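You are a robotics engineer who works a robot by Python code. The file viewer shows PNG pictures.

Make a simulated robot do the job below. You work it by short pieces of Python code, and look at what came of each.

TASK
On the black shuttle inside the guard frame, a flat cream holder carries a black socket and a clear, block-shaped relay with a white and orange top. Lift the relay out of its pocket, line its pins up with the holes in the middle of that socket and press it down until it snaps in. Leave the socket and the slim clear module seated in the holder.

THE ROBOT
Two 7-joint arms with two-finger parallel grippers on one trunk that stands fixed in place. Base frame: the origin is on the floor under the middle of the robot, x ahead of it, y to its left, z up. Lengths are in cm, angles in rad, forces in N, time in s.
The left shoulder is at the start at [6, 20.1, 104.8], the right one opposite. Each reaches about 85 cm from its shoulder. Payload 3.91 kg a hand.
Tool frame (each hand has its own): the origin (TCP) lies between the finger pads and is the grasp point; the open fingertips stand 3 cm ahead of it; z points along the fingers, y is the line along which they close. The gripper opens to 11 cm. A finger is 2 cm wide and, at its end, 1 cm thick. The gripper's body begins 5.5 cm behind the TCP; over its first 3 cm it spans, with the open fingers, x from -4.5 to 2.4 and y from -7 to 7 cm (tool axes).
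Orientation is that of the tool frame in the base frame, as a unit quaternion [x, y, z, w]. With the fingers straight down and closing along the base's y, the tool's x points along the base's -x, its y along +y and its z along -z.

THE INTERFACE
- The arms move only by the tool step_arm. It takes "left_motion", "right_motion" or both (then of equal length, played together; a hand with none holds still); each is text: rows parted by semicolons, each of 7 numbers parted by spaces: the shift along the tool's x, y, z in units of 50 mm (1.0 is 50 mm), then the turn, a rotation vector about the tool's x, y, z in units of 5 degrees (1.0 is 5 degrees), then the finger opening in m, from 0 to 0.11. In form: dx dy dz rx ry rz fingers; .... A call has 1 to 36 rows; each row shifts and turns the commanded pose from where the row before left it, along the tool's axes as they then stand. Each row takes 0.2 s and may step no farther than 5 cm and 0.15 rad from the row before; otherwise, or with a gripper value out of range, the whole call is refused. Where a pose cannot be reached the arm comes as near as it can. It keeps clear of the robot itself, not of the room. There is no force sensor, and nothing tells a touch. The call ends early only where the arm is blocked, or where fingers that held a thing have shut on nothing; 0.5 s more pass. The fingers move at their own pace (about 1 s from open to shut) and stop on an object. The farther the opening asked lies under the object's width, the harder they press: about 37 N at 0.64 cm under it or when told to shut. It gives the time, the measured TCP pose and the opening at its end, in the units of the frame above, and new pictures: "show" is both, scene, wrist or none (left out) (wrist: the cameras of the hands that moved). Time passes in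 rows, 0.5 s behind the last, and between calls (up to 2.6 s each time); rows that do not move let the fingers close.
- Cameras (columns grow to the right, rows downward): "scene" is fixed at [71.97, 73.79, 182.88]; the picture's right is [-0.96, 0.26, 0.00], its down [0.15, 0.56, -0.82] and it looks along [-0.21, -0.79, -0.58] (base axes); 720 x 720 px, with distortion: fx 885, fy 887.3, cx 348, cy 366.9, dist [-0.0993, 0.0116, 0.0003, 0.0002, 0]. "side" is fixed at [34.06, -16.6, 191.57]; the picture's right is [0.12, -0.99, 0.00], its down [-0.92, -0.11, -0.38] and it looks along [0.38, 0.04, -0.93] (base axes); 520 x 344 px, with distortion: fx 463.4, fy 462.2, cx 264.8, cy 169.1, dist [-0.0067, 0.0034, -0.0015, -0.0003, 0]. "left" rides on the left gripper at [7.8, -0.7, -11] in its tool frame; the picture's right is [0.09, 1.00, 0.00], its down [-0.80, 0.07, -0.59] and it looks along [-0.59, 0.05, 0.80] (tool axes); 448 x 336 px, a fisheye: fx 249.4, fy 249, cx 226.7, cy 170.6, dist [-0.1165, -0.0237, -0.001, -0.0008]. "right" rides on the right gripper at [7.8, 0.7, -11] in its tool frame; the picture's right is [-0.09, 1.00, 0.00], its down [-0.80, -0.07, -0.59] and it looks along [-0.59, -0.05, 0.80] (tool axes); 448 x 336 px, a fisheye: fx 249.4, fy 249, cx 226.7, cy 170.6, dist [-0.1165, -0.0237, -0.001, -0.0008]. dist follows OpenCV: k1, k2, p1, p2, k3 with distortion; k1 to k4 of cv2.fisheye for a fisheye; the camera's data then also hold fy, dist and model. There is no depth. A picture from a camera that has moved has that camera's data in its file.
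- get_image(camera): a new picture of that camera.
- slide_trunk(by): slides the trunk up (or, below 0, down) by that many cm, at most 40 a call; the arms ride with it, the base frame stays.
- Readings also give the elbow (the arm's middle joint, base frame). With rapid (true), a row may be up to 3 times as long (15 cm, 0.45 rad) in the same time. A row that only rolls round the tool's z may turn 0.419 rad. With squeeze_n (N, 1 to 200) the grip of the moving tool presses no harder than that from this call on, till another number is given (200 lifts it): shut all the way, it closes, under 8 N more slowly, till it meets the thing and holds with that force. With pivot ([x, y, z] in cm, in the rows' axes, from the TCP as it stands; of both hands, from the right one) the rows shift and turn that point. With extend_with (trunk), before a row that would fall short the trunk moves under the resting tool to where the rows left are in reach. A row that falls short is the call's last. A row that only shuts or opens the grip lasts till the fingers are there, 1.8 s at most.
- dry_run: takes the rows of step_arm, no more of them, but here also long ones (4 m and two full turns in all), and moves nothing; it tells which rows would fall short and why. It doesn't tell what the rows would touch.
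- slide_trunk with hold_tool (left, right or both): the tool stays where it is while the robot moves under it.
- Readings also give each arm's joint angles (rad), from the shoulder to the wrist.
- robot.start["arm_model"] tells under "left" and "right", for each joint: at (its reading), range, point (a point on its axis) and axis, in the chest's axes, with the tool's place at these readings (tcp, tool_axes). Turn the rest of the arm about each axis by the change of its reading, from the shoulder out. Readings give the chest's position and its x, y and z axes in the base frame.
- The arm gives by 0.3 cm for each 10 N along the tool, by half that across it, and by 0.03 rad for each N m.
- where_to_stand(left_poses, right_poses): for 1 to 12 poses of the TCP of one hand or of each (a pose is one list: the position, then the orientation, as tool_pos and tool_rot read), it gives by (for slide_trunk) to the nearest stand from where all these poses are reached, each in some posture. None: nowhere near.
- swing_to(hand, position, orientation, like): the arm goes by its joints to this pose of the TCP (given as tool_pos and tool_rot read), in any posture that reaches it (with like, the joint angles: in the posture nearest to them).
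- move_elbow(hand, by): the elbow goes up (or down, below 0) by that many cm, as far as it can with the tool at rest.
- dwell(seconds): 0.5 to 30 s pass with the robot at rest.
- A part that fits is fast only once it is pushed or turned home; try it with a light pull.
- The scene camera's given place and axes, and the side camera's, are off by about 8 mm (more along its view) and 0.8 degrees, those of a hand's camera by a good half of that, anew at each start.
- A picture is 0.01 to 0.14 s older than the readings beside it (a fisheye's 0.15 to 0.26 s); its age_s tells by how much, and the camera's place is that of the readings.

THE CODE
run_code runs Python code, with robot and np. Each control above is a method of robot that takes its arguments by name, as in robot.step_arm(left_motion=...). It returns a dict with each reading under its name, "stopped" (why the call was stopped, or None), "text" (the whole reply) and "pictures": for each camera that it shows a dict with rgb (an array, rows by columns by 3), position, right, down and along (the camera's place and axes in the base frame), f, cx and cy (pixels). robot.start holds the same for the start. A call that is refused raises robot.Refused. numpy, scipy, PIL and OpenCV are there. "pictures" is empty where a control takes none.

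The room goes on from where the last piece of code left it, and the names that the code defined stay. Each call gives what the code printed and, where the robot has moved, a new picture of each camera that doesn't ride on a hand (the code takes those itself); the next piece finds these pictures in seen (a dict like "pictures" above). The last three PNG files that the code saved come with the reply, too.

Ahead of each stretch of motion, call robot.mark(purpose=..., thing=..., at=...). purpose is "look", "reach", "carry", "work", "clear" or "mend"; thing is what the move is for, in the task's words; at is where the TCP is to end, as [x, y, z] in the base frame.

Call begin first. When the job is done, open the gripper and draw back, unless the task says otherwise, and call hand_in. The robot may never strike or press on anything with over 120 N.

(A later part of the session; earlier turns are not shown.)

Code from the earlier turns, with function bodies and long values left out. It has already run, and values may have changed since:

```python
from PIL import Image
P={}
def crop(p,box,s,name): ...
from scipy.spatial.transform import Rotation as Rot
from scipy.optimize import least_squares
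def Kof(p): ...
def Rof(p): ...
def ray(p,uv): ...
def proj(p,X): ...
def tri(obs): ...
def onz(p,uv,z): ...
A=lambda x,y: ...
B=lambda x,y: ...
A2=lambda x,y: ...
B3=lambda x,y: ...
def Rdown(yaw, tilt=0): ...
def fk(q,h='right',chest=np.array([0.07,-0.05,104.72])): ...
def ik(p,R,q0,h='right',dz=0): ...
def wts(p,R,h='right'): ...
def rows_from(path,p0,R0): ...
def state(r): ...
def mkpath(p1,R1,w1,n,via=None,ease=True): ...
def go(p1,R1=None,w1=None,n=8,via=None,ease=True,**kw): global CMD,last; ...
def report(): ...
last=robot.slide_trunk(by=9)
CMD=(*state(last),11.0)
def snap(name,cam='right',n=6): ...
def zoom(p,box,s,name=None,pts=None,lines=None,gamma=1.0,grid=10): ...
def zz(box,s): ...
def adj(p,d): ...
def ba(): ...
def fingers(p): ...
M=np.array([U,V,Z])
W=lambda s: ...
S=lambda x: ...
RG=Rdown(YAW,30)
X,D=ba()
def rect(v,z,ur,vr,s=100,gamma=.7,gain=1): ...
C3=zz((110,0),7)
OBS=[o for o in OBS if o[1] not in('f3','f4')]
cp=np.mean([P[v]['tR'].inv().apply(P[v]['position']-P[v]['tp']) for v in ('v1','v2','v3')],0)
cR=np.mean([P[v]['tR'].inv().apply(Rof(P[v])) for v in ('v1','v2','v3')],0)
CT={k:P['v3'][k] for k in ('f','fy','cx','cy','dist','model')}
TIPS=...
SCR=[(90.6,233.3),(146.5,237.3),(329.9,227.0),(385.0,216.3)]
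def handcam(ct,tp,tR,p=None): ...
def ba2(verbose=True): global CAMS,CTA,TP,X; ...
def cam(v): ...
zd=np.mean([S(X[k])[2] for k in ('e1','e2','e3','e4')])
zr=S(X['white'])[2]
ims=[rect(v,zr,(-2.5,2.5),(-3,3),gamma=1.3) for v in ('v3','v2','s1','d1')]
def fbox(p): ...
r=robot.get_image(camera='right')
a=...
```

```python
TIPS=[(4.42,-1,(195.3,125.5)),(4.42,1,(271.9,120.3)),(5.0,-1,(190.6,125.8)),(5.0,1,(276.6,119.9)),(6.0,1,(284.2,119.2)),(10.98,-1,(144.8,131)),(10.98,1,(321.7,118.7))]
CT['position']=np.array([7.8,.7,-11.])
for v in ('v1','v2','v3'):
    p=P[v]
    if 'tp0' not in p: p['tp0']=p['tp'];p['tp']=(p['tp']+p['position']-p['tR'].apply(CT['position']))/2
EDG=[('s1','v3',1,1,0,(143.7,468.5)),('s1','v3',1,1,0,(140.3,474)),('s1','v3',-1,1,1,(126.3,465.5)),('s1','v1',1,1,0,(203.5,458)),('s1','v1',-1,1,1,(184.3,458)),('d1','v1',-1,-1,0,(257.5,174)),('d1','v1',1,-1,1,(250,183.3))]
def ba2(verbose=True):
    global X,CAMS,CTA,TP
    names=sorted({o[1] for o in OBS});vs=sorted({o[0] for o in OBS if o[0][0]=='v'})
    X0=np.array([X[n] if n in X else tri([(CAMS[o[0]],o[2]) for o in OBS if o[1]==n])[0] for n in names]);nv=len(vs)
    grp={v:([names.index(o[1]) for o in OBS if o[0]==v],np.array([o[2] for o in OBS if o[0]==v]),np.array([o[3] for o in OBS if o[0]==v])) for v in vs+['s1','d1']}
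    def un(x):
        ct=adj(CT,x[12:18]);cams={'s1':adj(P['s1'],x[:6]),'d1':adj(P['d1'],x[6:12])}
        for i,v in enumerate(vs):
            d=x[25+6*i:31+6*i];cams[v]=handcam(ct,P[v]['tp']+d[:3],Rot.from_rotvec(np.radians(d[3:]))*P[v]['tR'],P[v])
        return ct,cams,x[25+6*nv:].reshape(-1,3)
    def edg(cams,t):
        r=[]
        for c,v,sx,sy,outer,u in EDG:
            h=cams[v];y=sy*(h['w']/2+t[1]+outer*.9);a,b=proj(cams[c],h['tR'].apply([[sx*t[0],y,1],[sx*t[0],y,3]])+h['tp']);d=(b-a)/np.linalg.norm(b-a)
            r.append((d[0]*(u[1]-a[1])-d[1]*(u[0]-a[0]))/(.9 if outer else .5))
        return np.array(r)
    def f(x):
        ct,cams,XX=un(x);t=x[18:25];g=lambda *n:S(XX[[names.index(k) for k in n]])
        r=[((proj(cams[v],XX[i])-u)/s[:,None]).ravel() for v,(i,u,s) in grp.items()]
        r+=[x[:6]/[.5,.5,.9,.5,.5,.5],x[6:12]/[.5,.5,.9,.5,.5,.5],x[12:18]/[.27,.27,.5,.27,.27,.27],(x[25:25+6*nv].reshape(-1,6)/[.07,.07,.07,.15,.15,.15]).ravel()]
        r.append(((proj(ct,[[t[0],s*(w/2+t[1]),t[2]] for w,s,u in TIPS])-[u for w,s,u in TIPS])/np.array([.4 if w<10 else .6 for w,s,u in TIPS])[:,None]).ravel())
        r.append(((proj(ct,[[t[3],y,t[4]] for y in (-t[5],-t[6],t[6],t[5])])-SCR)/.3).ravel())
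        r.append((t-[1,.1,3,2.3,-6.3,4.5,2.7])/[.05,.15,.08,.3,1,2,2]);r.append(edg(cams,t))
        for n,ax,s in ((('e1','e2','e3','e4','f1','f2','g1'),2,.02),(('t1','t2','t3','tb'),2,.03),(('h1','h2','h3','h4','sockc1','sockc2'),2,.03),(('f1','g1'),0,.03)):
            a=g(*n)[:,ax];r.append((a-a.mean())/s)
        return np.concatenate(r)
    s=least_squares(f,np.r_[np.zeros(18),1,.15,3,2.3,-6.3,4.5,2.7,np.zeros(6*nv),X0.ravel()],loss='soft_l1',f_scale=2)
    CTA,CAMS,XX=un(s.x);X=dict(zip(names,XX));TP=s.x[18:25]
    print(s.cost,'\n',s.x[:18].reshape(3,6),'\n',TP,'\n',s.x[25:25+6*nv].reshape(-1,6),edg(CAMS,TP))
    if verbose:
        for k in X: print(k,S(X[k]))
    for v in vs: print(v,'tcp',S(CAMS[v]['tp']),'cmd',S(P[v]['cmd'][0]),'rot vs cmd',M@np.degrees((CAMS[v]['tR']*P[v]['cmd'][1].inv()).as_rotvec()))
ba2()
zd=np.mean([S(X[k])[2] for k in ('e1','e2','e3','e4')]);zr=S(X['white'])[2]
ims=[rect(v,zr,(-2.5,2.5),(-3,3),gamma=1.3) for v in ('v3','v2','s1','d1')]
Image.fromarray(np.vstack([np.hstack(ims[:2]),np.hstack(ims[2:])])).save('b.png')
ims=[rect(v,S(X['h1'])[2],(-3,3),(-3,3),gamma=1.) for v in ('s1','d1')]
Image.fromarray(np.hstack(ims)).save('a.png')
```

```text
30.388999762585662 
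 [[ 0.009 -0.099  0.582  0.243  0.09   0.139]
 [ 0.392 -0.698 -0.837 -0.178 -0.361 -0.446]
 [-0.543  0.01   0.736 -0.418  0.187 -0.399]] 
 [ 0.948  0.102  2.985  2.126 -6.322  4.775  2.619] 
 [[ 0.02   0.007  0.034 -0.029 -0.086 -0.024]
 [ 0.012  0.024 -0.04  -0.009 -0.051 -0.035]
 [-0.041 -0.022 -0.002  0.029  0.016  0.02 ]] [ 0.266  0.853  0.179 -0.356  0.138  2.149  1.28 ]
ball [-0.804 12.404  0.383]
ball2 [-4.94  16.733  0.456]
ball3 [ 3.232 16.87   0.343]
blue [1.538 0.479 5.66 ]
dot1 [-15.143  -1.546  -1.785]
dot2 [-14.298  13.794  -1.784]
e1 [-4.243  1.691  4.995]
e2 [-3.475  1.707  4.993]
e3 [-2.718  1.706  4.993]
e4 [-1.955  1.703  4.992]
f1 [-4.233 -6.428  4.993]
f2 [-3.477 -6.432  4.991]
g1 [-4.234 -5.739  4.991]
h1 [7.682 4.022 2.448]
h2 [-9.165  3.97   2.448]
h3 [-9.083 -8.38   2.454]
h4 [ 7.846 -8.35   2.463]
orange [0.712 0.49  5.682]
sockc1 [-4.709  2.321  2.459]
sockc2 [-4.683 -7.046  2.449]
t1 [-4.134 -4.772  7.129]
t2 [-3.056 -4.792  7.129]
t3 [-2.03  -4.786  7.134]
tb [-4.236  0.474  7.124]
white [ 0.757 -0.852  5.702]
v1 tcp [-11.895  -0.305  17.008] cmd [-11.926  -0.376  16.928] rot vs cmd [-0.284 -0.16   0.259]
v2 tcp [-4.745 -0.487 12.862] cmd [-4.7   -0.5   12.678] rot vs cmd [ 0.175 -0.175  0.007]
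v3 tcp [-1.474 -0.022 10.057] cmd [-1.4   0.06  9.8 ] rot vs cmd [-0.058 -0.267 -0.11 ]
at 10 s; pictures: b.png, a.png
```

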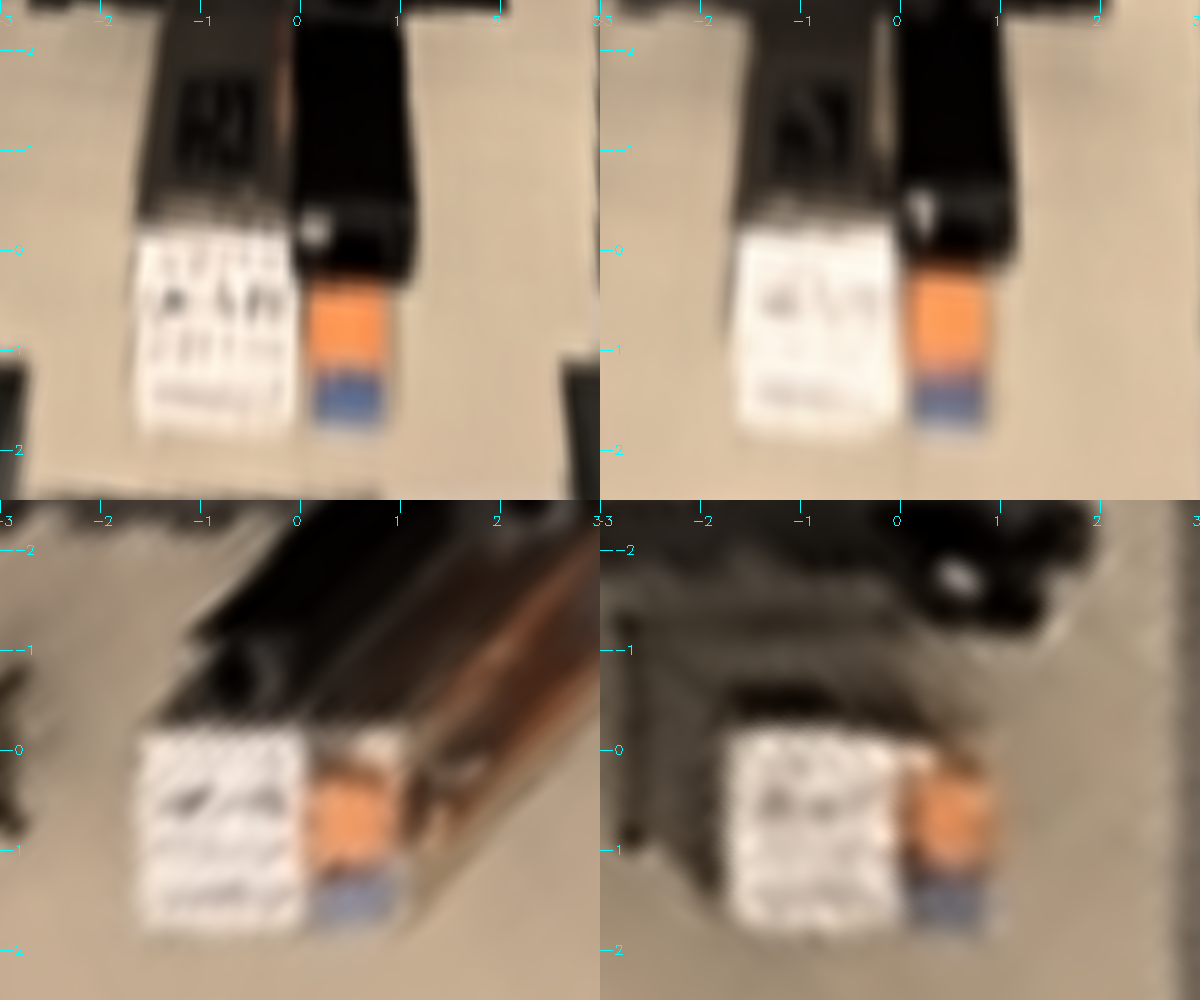

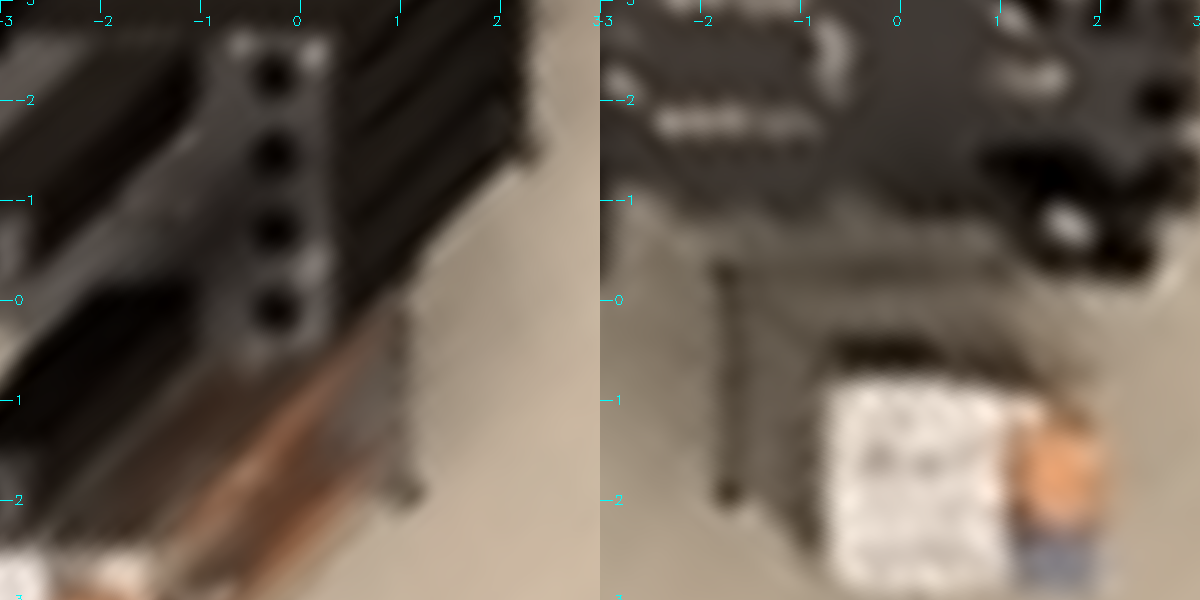

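```python
G=W([-0.35,-0.31,7.54])
robot.mark(purpose='reach',thing='relay',at=[float(x) for x in G])
go(W([-0.28,-0.25,7.29]),RG,4.0,n=6)
snap('v4');snap('s4','scene')
def predcam(v,ref):
    a=CAMS[ref];c0=P[ref]['cmd'];c1=P[v]['cmd']
    return handcam(CTA,a['tp']+c1[0]-c0[0],c1[1]*c0[1].inv()*a['tR'],P[v])
CAMS['v4']=predcam('v4','v3')
zoom(P['v4'],(90,20,310,180),6,'b.png',gamma=.75,pts=proj(cam('v4'),np.array([X[k] for k in X])))
zoom(P['s4'],(110,430,190,510),10,'c.png',gamma=.7,lines=[proj(cam('s4'),l) for l in fbox(cam('v4'))])
```

```text
t 11.1 pos [ 73.98 -16.19 107.5 ] err uvz [-0.024  0.101  0.21 ] rot err uvz deg [-0.067 -0.298 -0.13 ] w 4.09 stop None 
  elbow [36.69, -18.3, 128.02] q [-0.216, 1.189, 0.077, 0.564, -0.899, 1.262, 1.187] chest [0.21, 0.03, 113.79]
v4 noise 2.51 [ 65.77  -7.15 113.1 ] [ 65.77  -7.15 113.1 ]
s4 noise 0.66 [ 71.97  73.79 182.88] [ 71.97  73.79 182.88]
at 11 s; pictures: scene, side, b.png, c.png
```

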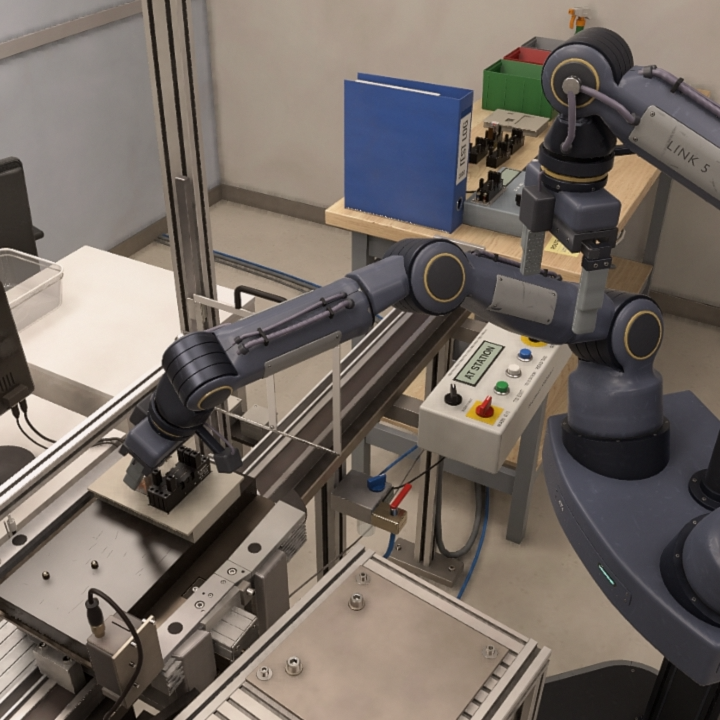

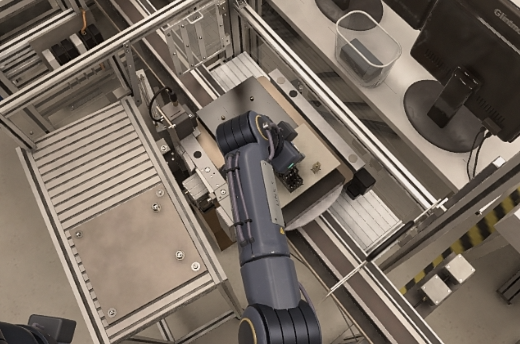

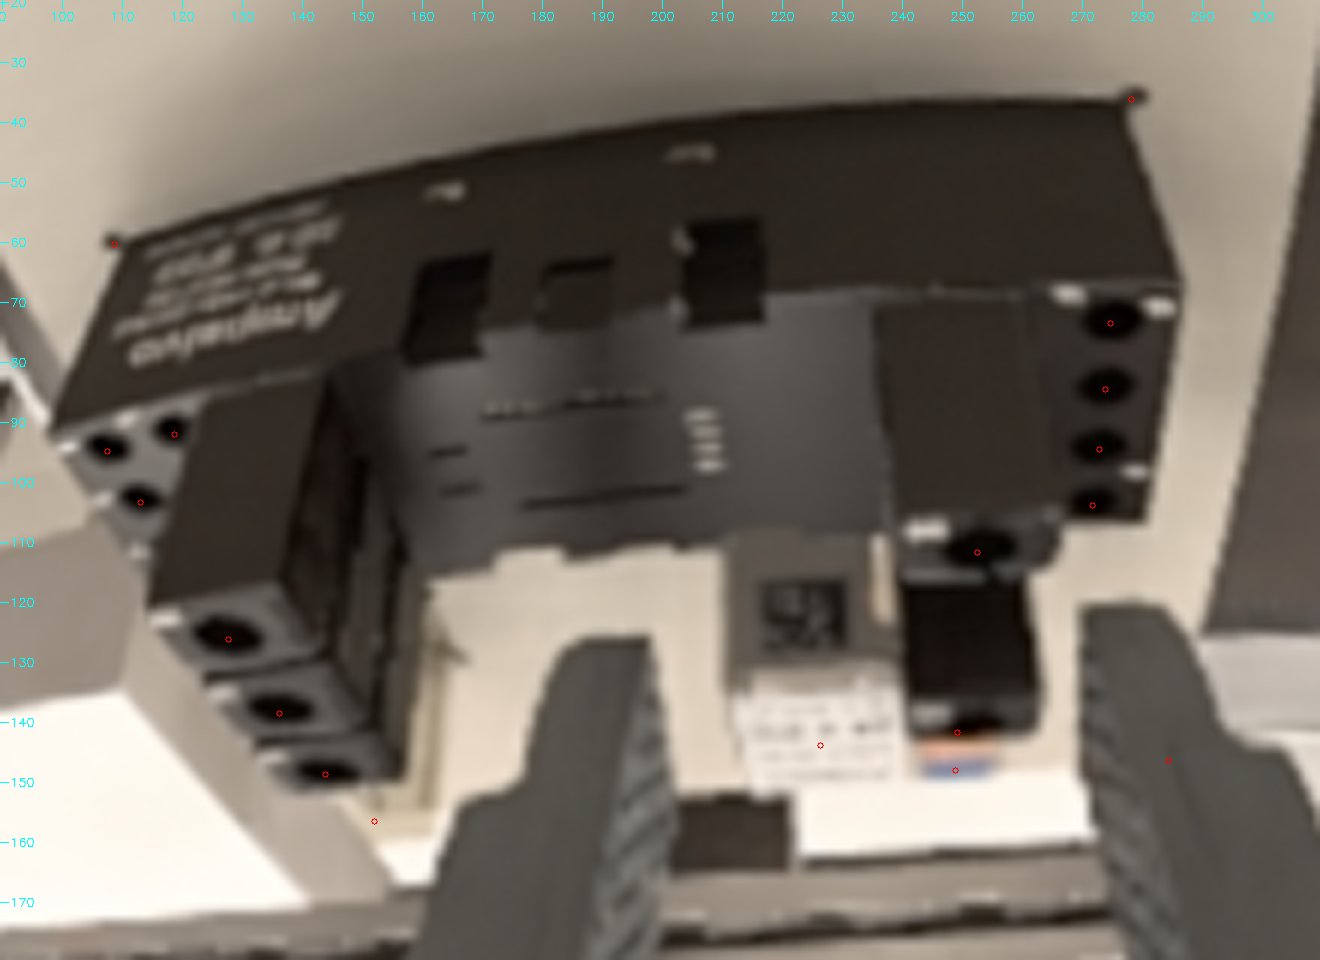

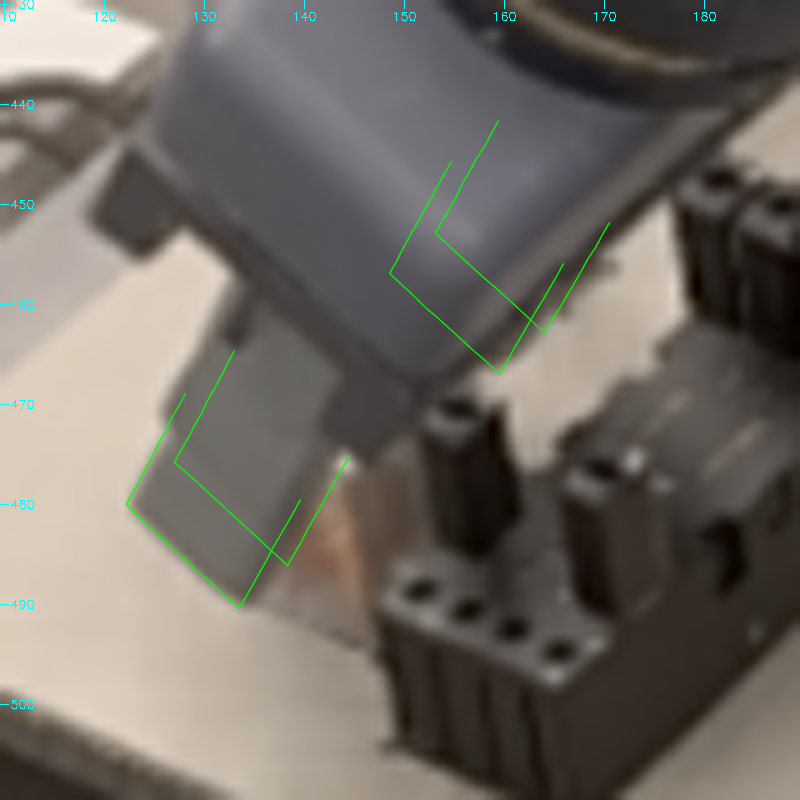

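```python
C4=zz((90,20),6)
for k,a in {'blue':C4(958,767),'sockc1':C4(1133,97),'sockc2':C4(114,242),
 'e1':C4(1113,319),'e2':C4(1106,385),'e3':C4(1099,445),'e4':C4(1093,502),'f1':C4(107,448),'f2':C4(141,499),'t1':C4(227,635),'t2':C4(279,708),'t3':C4(327,771),'tb':C4(980,546)}.items(): OBS.append(('v4',k,a,.4))
p=P['v4'];p['tp0']=p['tp'];p['tp']=(p['tp']+p['position']-p['tR'].apply(CT['position']))/2
ba2()
zd=np.mean([S(X[k])[2] for k in ('e1','e2','e3','e4')]);print(zd)
ims=[rect(v,zd,(-5,-1.2),(-4.5,0.2),s=150,gain=2.0) for v in ('v4','v3','s4','d1')]
Image.fromarray(np.vstack([np.hstack(ims[:2]),np.hstack(ims[2:])])).save('a.png')
```

```text
32.51591660204153 
 [[ 0.047 -0.071  0.46   0.254  0.065  0.127]
 [ 0.398 -0.7   -0.925 -0.165 -0.369 -0.471]
 [-0.547  0.012  0.717 -0.417  0.204 -0.402]] 
 [ 0.95   0.106  2.986  2.15  -6.349  4.763  2.612] 
 [[ 0.037  0.018  0.032 -0.018 -0.095 -0.01 ]
 [ 0.038  0.035 -0.047 -0.011 -0.065 -0.024]
 [-0.007 -0.012 -0.015  0.015  0.002  0.03 ]
 [-0.086 -0.032  0.02   0.031  0.01  -0.014]] [ 0.286  0.869  0.186 -0.284  0.179  2.122  1.264]
ball [-0.79  12.454  0.362]
ball2 [-4.933 16.788  0.434]
ball3 [ 3.248 16.927  0.325]
blue [1.56  0.518 5.644]
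dot1 [-15.139  -1.521  -1.813]
dot2 [-14.301  13.84   -1.808]
e1 [-4.227  1.729  4.973]
e2 [-3.456  1.737  4.97 ]
e3 [-2.699  1.736  4.97 ]
e4 [-1.929  1.736  4.97 ]
f1 [-4.213 -6.411  4.971]
f2 [-3.452 -6.412  4.969]
g1 [-4.214 -5.719  4.968]
h1 [7.711 4.065 2.429]
h2 [-9.16   4.004  2.428]
h3 [-9.072 -8.361  2.434]
h4 [ 7.88  -8.323  2.444]
orange [0.736 0.523 5.664]
sockc1 [-4.688  2.356  2.441]
sockc2 [-4.662 -7.025  2.431]
t1 [-4.106 -4.758  7.103]
t2 [-3.025 -4.775  7.098]
t3 [-1.991 -4.762  7.105]
tb [-4.214  0.508  7.096]
white [ 0.782 -0.82   5.684]
v1 tcp [-11.89   -0.285  17.006] cmd [-11.926  -0.376  16.928] rot vs cmd [-0.269 -0.159  0.273]
v2 tcp [-4.734 -0.46  12.855] cmd [-4.7   -0.5   12.678] rot vs cmd [ 0.183 -0.186  0.018]
v3 tcp [-1.457  0.009 10.045] cmd [-1.4   0.06  9.8 ] rot vs cmd [-0.058 -0.287 -0.1  ]
v4 tcp [-0.3   -0.317  7.54 ] cmd [-0.28 -0.25  7.29] rot vs cmd [-0.052 -0.269 -0.144]
4.970622644711334
at 11 s; pictures: a.png
```

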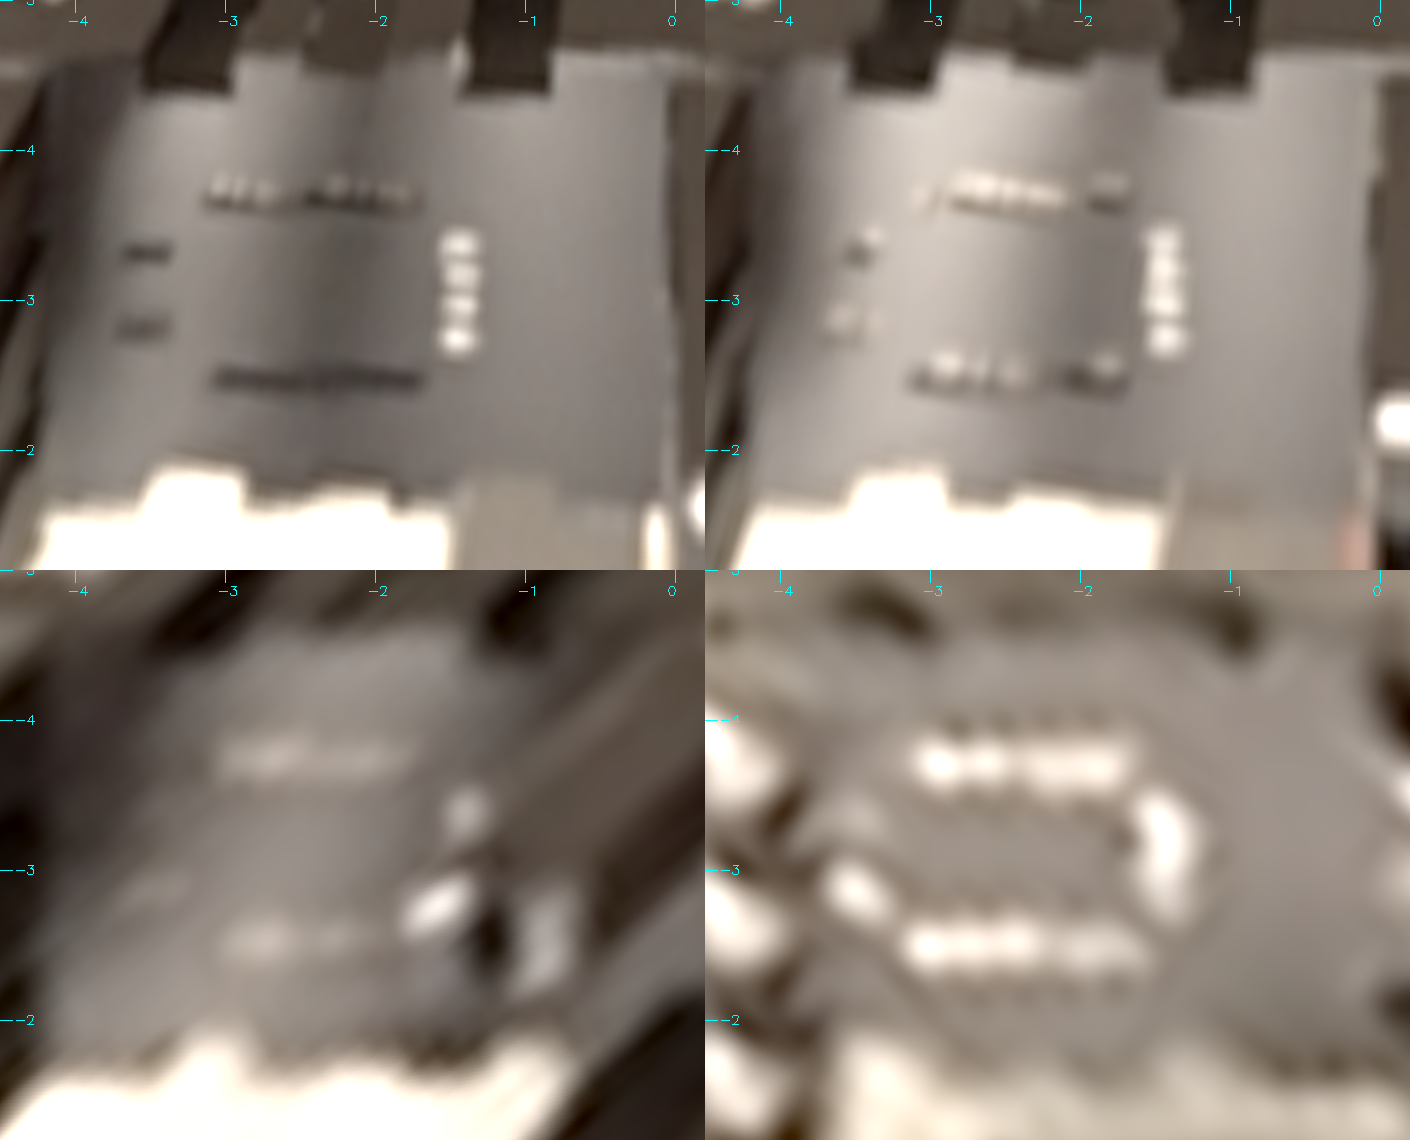

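```python
robot.mark(purpose='reach',thing='relay',at=[float(x) for x in G])
go(CMD[0],RG,0.0,n=1)
snap('v5')
if 2.2<last['right_width']<3.1:
    T=W([-0.28,-2.3,12.0])
    robot.mark(purpose='carry',thing='relay',at=[float(x) for x in T])
    go(T,RG,0.0,n=12,via=[W([-0.28,-0.25,8.2]),W([-0.28,-0.25,9.1]),W([-0.28,-0.33,10.0]),W([-0.28,-1.0,11.4])])
snap('v6');snap('s6','scene');snap('d6','side')
CAMS['v5']=predcam('v5','v4');CAMS['v6']=predcam('v6','v4')
zoom(P['v5'],(170,70,310,180),8,'a.png',gamma=.75)
zoom(P['v6'],(130,0,320,170),7,'b.png',gamma=.75,pts=proj(cam('v6'),np.array([X[k] for k in X])))
zoom(P['s6'],(120,420,210,510),11,'c.png',gamma=.7)
```

```text
t 11.9 pos [ 73.96 -16.19 107.52] err uvz [-0.038  0.087  0.23 ] rot err uvz deg [-0.212 -0.239 -0.169] w 2.58 stop None 
  elbow [36.69, -18.3, 128.02] q [-0.216, 1.19, 0.075, 0.56, -0.899, 1.265, 1.187] chest [0.19, 0.03, 113.79]
v5 noise 4.19 [ 65.77  -7.14 113.11] [ 65.77  -7.14 113.11]
t 14.6 pos [ 72.47 -17.56 112.33] err uvz [-0.119  0.114  0.33 ] rot err uvz deg [-0.018 -0.126 -0.072] w 2.58 stop None 
  elbow [35.16, -19.53, 130.9] q [-0.209, 1.082, 0.126, 0.618, -0.929, 1.318, 1.164] chest [0.2, 0.03, 113.81]
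v6 noise 2.81 [ 64.27  -8.49 117.92] [ 64.27  -8.49 117.92]
s6 noise 0.66 [ 71.97  73.79 182.88] [ 71.97  73.79 182.88]
d6 noise 0.66 [ 34.06 -16.6  191.57] [ 34.06 -16.6  191.57]
at 15 s; pictures: scene, side, a.png, b.png, c.png
```

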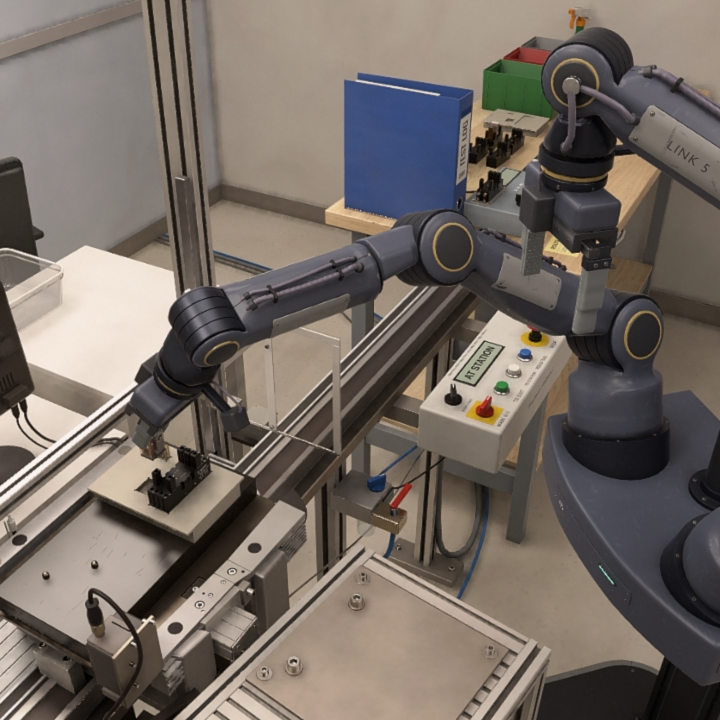

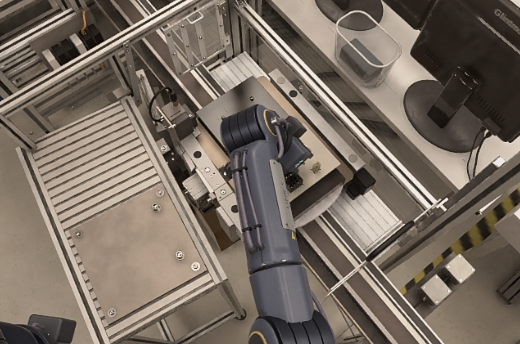

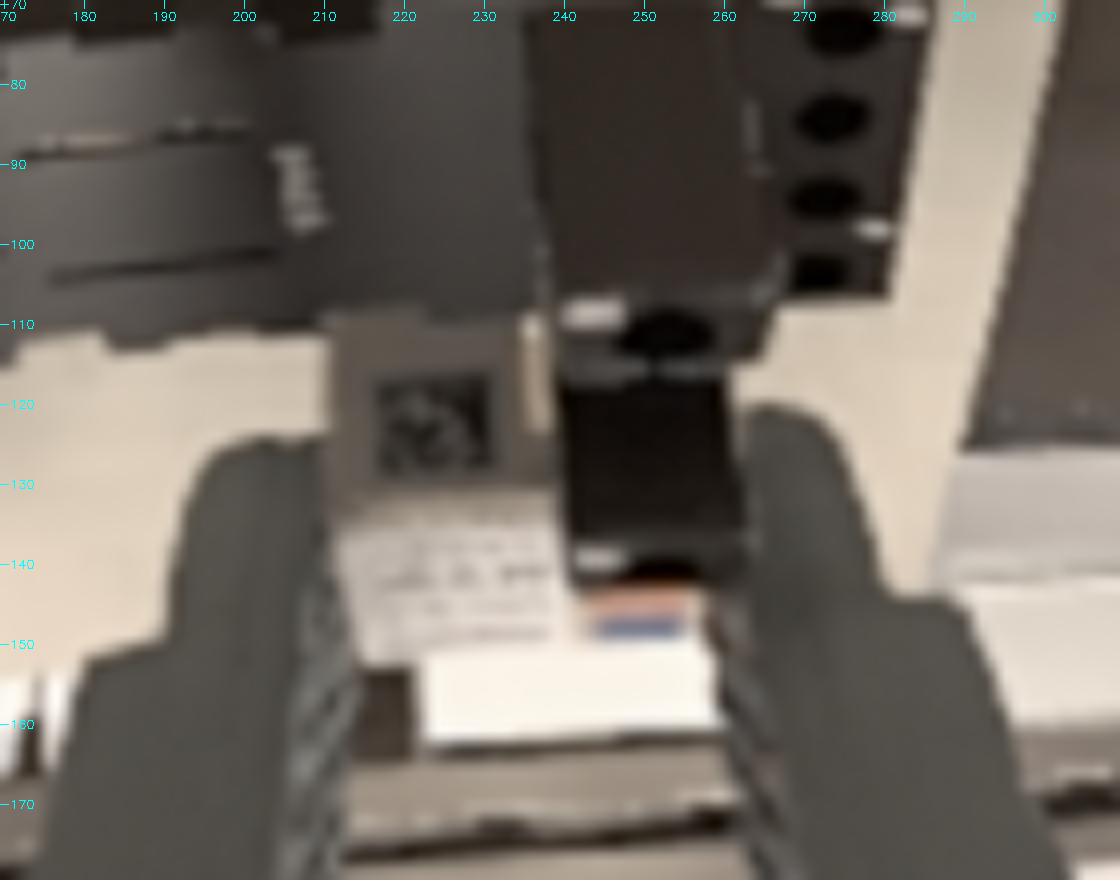

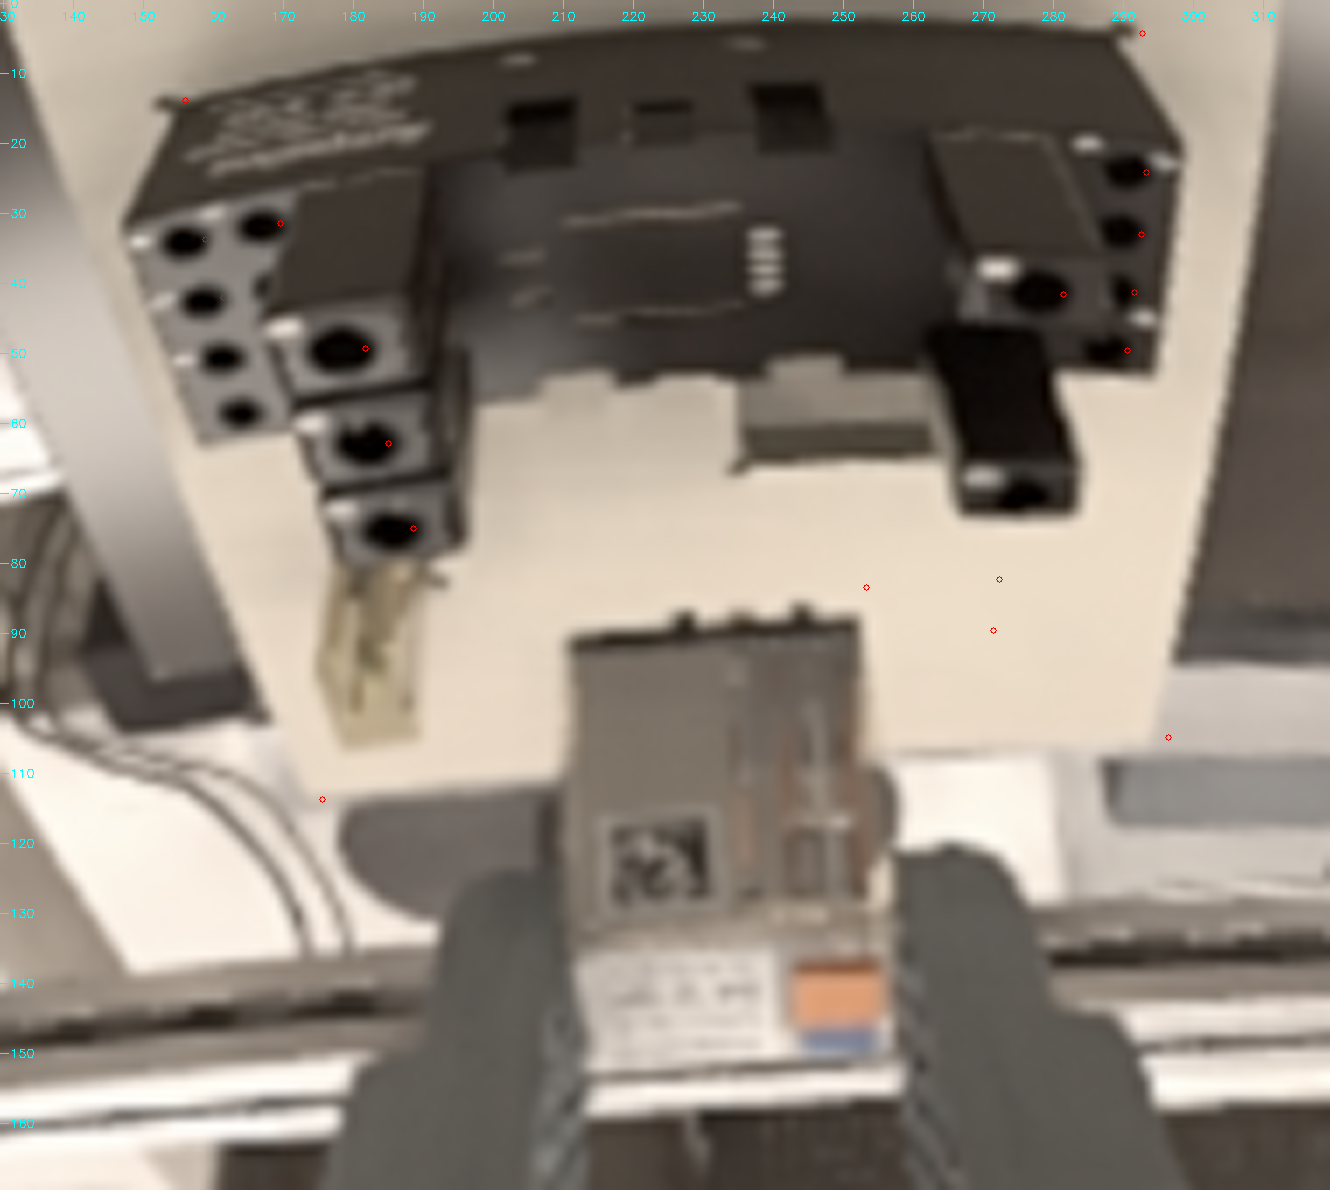

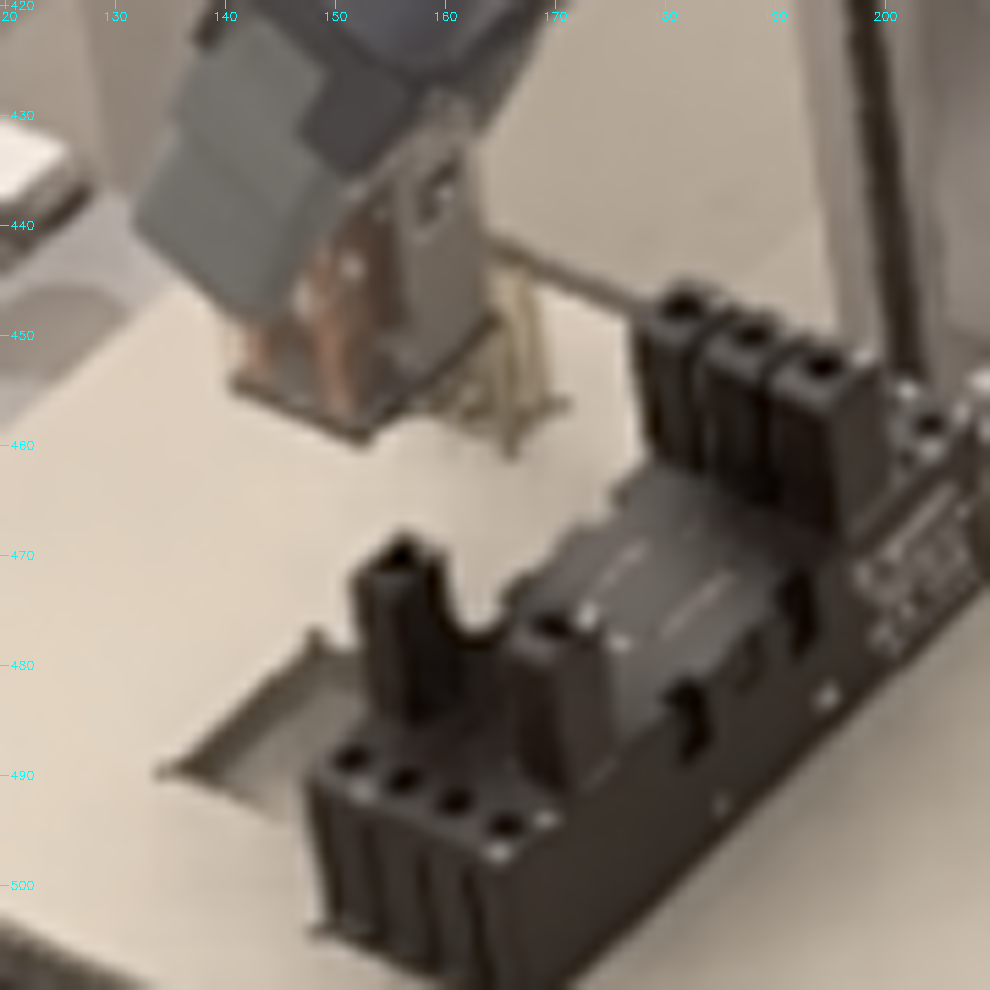

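```python
C6=zz((130,0),7)
for k,a in {'sockc1':C6(1122,33),'sockc2':C6(165,103),'h4':C6(304,806),
 'e1':C6(1127,171),'e2':C6(1120,230),'f1':C6(184,242),'f2':C6(203,301),'g1':C6(261,226),'t1':C6(341,350),'t2':C6(366,445),'t3':C6(392,531),'tb':C6(1040,293)}.items(): OBS.append(('v6',k,a,.4))
p=P['v6'];p['tp0']=p['tp'];p['tp']=(p['tp']+p['position']-p['tR'].apply(CT['position']))/2
ba2()
zd=np.mean([S(X[k])[2] for k in ('e1','e2','e3','e4')]);print(zd)
snap('v6b',n=24)
zoom(P['v6b'],(200,78,265,160),16,'a.png',gamma=.8,grid=5)
q=dict(CAMS['v6']);q['avg']=P['v6b']['avg']
Image.fromarray(rect(q,zd,(-5,-1.2),(-4.6,0.4),s=250,gain=2.2)).save('b.png')
zoom(P['s6'],(465,112,530,172),18,'c.png',gamma=.55)
```

```text
35.57529094395719 
 [[ 0.029 -0.014  0.482  0.285  0.084  0.147]
 [ 0.362 -0.727 -0.982 -0.19  -0.345 -0.442]
 [-0.544  0.015  0.732 -0.396  0.193 -0.394]] 
 [ 0.949  0.103  2.987  2.145 -6.34   4.759  2.61 ] 
 [[ 0.024  0.019  0.043 -0.039 -0.095 -0.021]
 [ 0.02   0.036 -0.035 -0.016 -0.053 -0.035]
 [-0.031 -0.008  0.001  0.009  0.019  0.014]
 [-0.113 -0.025  0.04   0.027  0.028 -0.03 ]
 [ 0.077 -0.012 -0.059  0.052 -0.06   0.043]] [ 0.303  0.896  0.199 -0.374  0.131  2.141  1.283]
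ball [-0.8   12.43   0.376]
ball2 [-4.934 16.77   0.442]
ball3 [ 3.238 16.899  0.335]
blue [1.545 0.5   5.656]
dot1 [-15.149  -1.534  -1.796]
dot2 [-14.306  13.822  -1.794]
e1 [-4.247  1.715  4.997]
e2 [-3.485  1.719  4.994]
e3 [-2.722  1.719  4.992]
e4 [-1.953  1.719  4.993]
f1 [-4.238 -6.419  4.994]
f2 [-3.476 -6.422  4.991]
g1 [-4.238 -5.721  4.992]
h1 [7.7   4.035 2.446]
h2 [-9.169  3.988  2.446]
h3 [-9.087 -8.371  2.451]
h4 [ 7.896 -8.386  2.464]
orange [0.722 0.505 5.675]
sockc1 [-4.696  2.34   2.456]
sockc2 [-4.685 -7.042  2.447]
t1 [-4.13  -4.767  7.124]
t2 [-3.051 -4.783  7.12 ]
t3 [-2.011 -4.771  7.125]
tb [-4.233  0.495  7.116]
white [ 0.768 -0.837  5.694]
v1 tcp [-11.901  -0.294  17.017] cmd [-11.926  -0.376  16.928] rot vs cmd [-0.284 -0.173  0.262]
v2 tcp [-4.747 -0.473 12.868] cmd [-4.7   -0.5   12.678] rot vs cmd [ 0.172 -0.181  0.007]
v3 tcp [-1.477 -0.005 10.06 ] cmd [-1.4   0.06  9.8 ] rot vs cmd [-0.074 -0.278 -0.116]
v4 tcp [-0.324 -0.332  7.559] cmd [-0.28 -0.25  7.29] rot vs cmd [-0.068 -0.259 -0.16 ]
v6 tcp [-0.309 -2.202 12.267] cmd [-0.28 -2.3  12.  ] rot vs cmd [ 0.06  -0.132 -0.028]
4.9940619645051925
v6b noise 4.18 [ 64.27  -8.49 117.92] [ 64.27  -8.49 117.92]
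at 15 s; pictures: a.png, b.png, c.png
```

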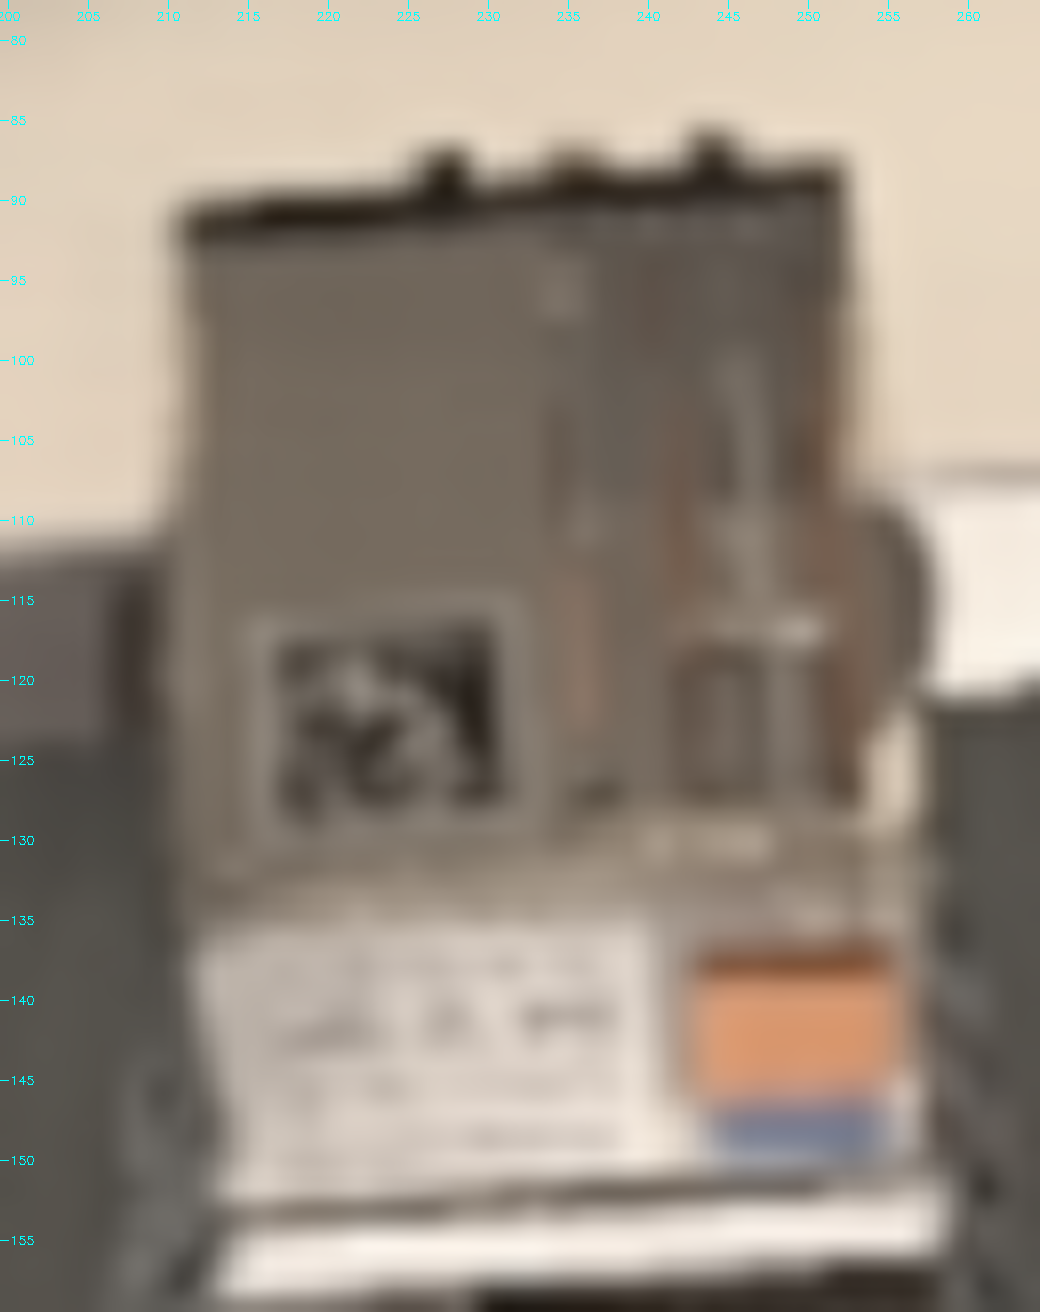

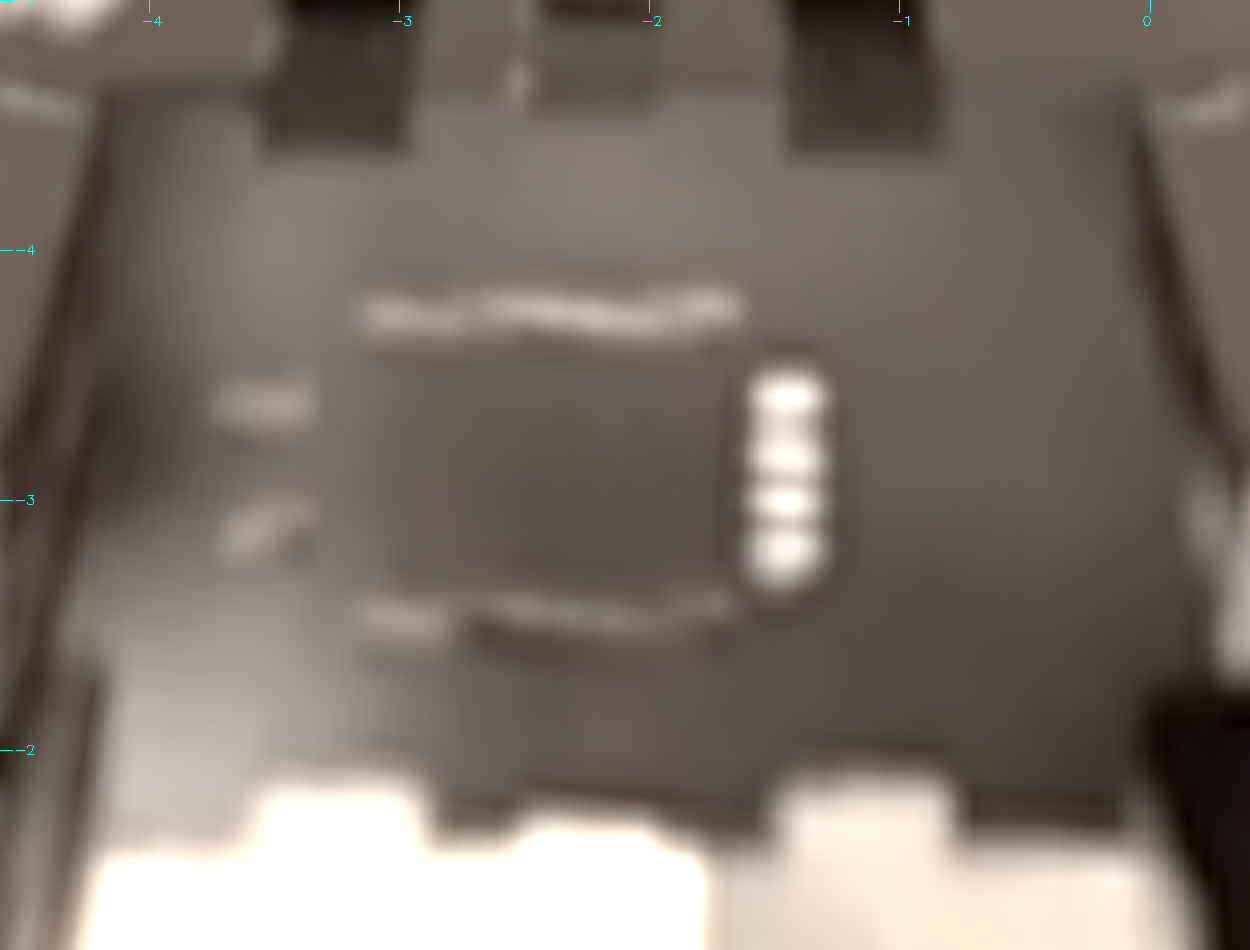

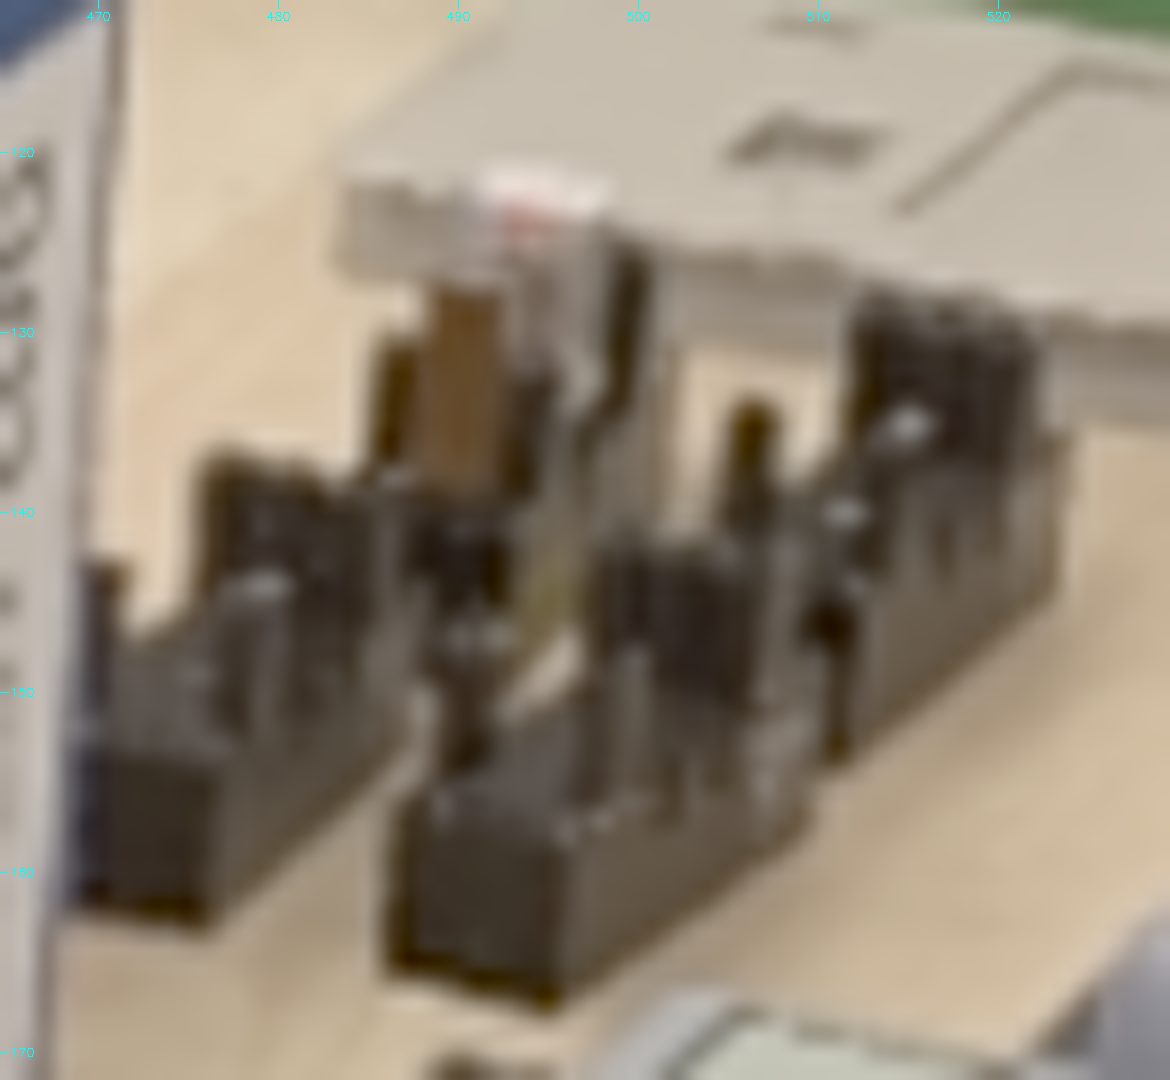

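```python
CR=zz((200,78),16);CS6=zz((120,420),11)
h=cam('v6');s6=cam('s6')
# box: centre u,v, bottom z, halfwidth, halflength, height, rotations
def corners(x,sg):
    R=Rot.from_rotvec(np.radians(x[6:9]));return W(R.apply(np.array(sg,float)*x[3:6])+x[:3])
ob=[(h,(-1,-1,0),CR(174,203),.4),(h,(-1,1,0),CR(846,156),.4),(h,(-1,-1,1),CR(182,915),1.2),(h,(1,-1,1),CR(215,1205),.8),(h,(1,1,1),CR(920,1160),.8),
    (s6,(1,1,0),CS6(231,390),.5),(s6,(-1,1,0),CS6(363,449),.5),(s6,(-1,-1,0),CS6(502,326),.7)]
def f(x): return np.r_[np.ravel([(proj(c,corners(x,sg))[0]-u)/s for c,sg,u,s in ob]),(x[3:5]-[1.075,1.39])/.05,x[6:9]/.5,(x[2]+x[5]-(5.68+12.267-7.559))/.05,(x[0]-.8)/.07]
sol=least_squares(f,[.8,-2.2,6.8,1.07,1.39,3.6,0,0,0]);RB=sol.x;print(RB,sol.fun)
def onu(p,uv,u):
    o,d=ray(p,uv);so=S(o);sd=M@d;return so+sd*(u-so[0])/sd[0]
for uv in (CR(443,146),CR(575,146),CR(714,131)):
    for du in (-.61,): print(onu(h,uv,RB[0]+du),onu(h,uv,RB[0]+du)-RB[:3])
for uv in (CR(795,1040),CR(795,1132)): print(S(onz(h,uv,100+RB[2]+RB[5]))-RB[:3])
def boxl(x):
    c=lambda *a:corners(x,a)
    return [c((-1,-1,0),(-1,1,0),(1,1,0),(1,-1,0),(-1,-1,0)),c((-1,-1,1),(-1,1,1),(1,1,1),(1,-1,1),(-1,-1,1))]+[c((a,b,0),(a,b,1)) for a in (-1,1) for b in (-1,1)]
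Image.fromarray(np.hstack([zoom(P['v6b'],(200,78,265,160),11,gamma=.8,grid=5,lines=[proj(h,l) for l in boxl(RB)]),zoom(P['s6'],(125,410,190,492),11,gamma=.8,grid=5,lines=[proj(s6,l) for l in boxl(RB)])])).save('a.png')
```

```text
[ 0.767 -2.196  7.03   1.058  1.332  3.383  0.191 -0.063 -0.205] [-0.734 -0.177 -0.081  0.453 -0.745  0.268  1.599 -0.512 -0.229 -0.246
 -1.039  0.401 -0.171  0.476  0.531 -0.109 -0.349 -1.164  0.382 -0.127
 -0.411  0.499 -0.476]
[ 0.157 -2.45   6.423] [-0.61  -0.254 -0.606]
[ 0.157 -1.911  6.475] [-0.61   0.285 -0.554]
[ 0.157 -1.336  6.435] [-0.61   0.86  -0.595]
[0.076 0.829 3.383]
[0.8   0.835 3.383]
at 15 s; pictures: a.png
```

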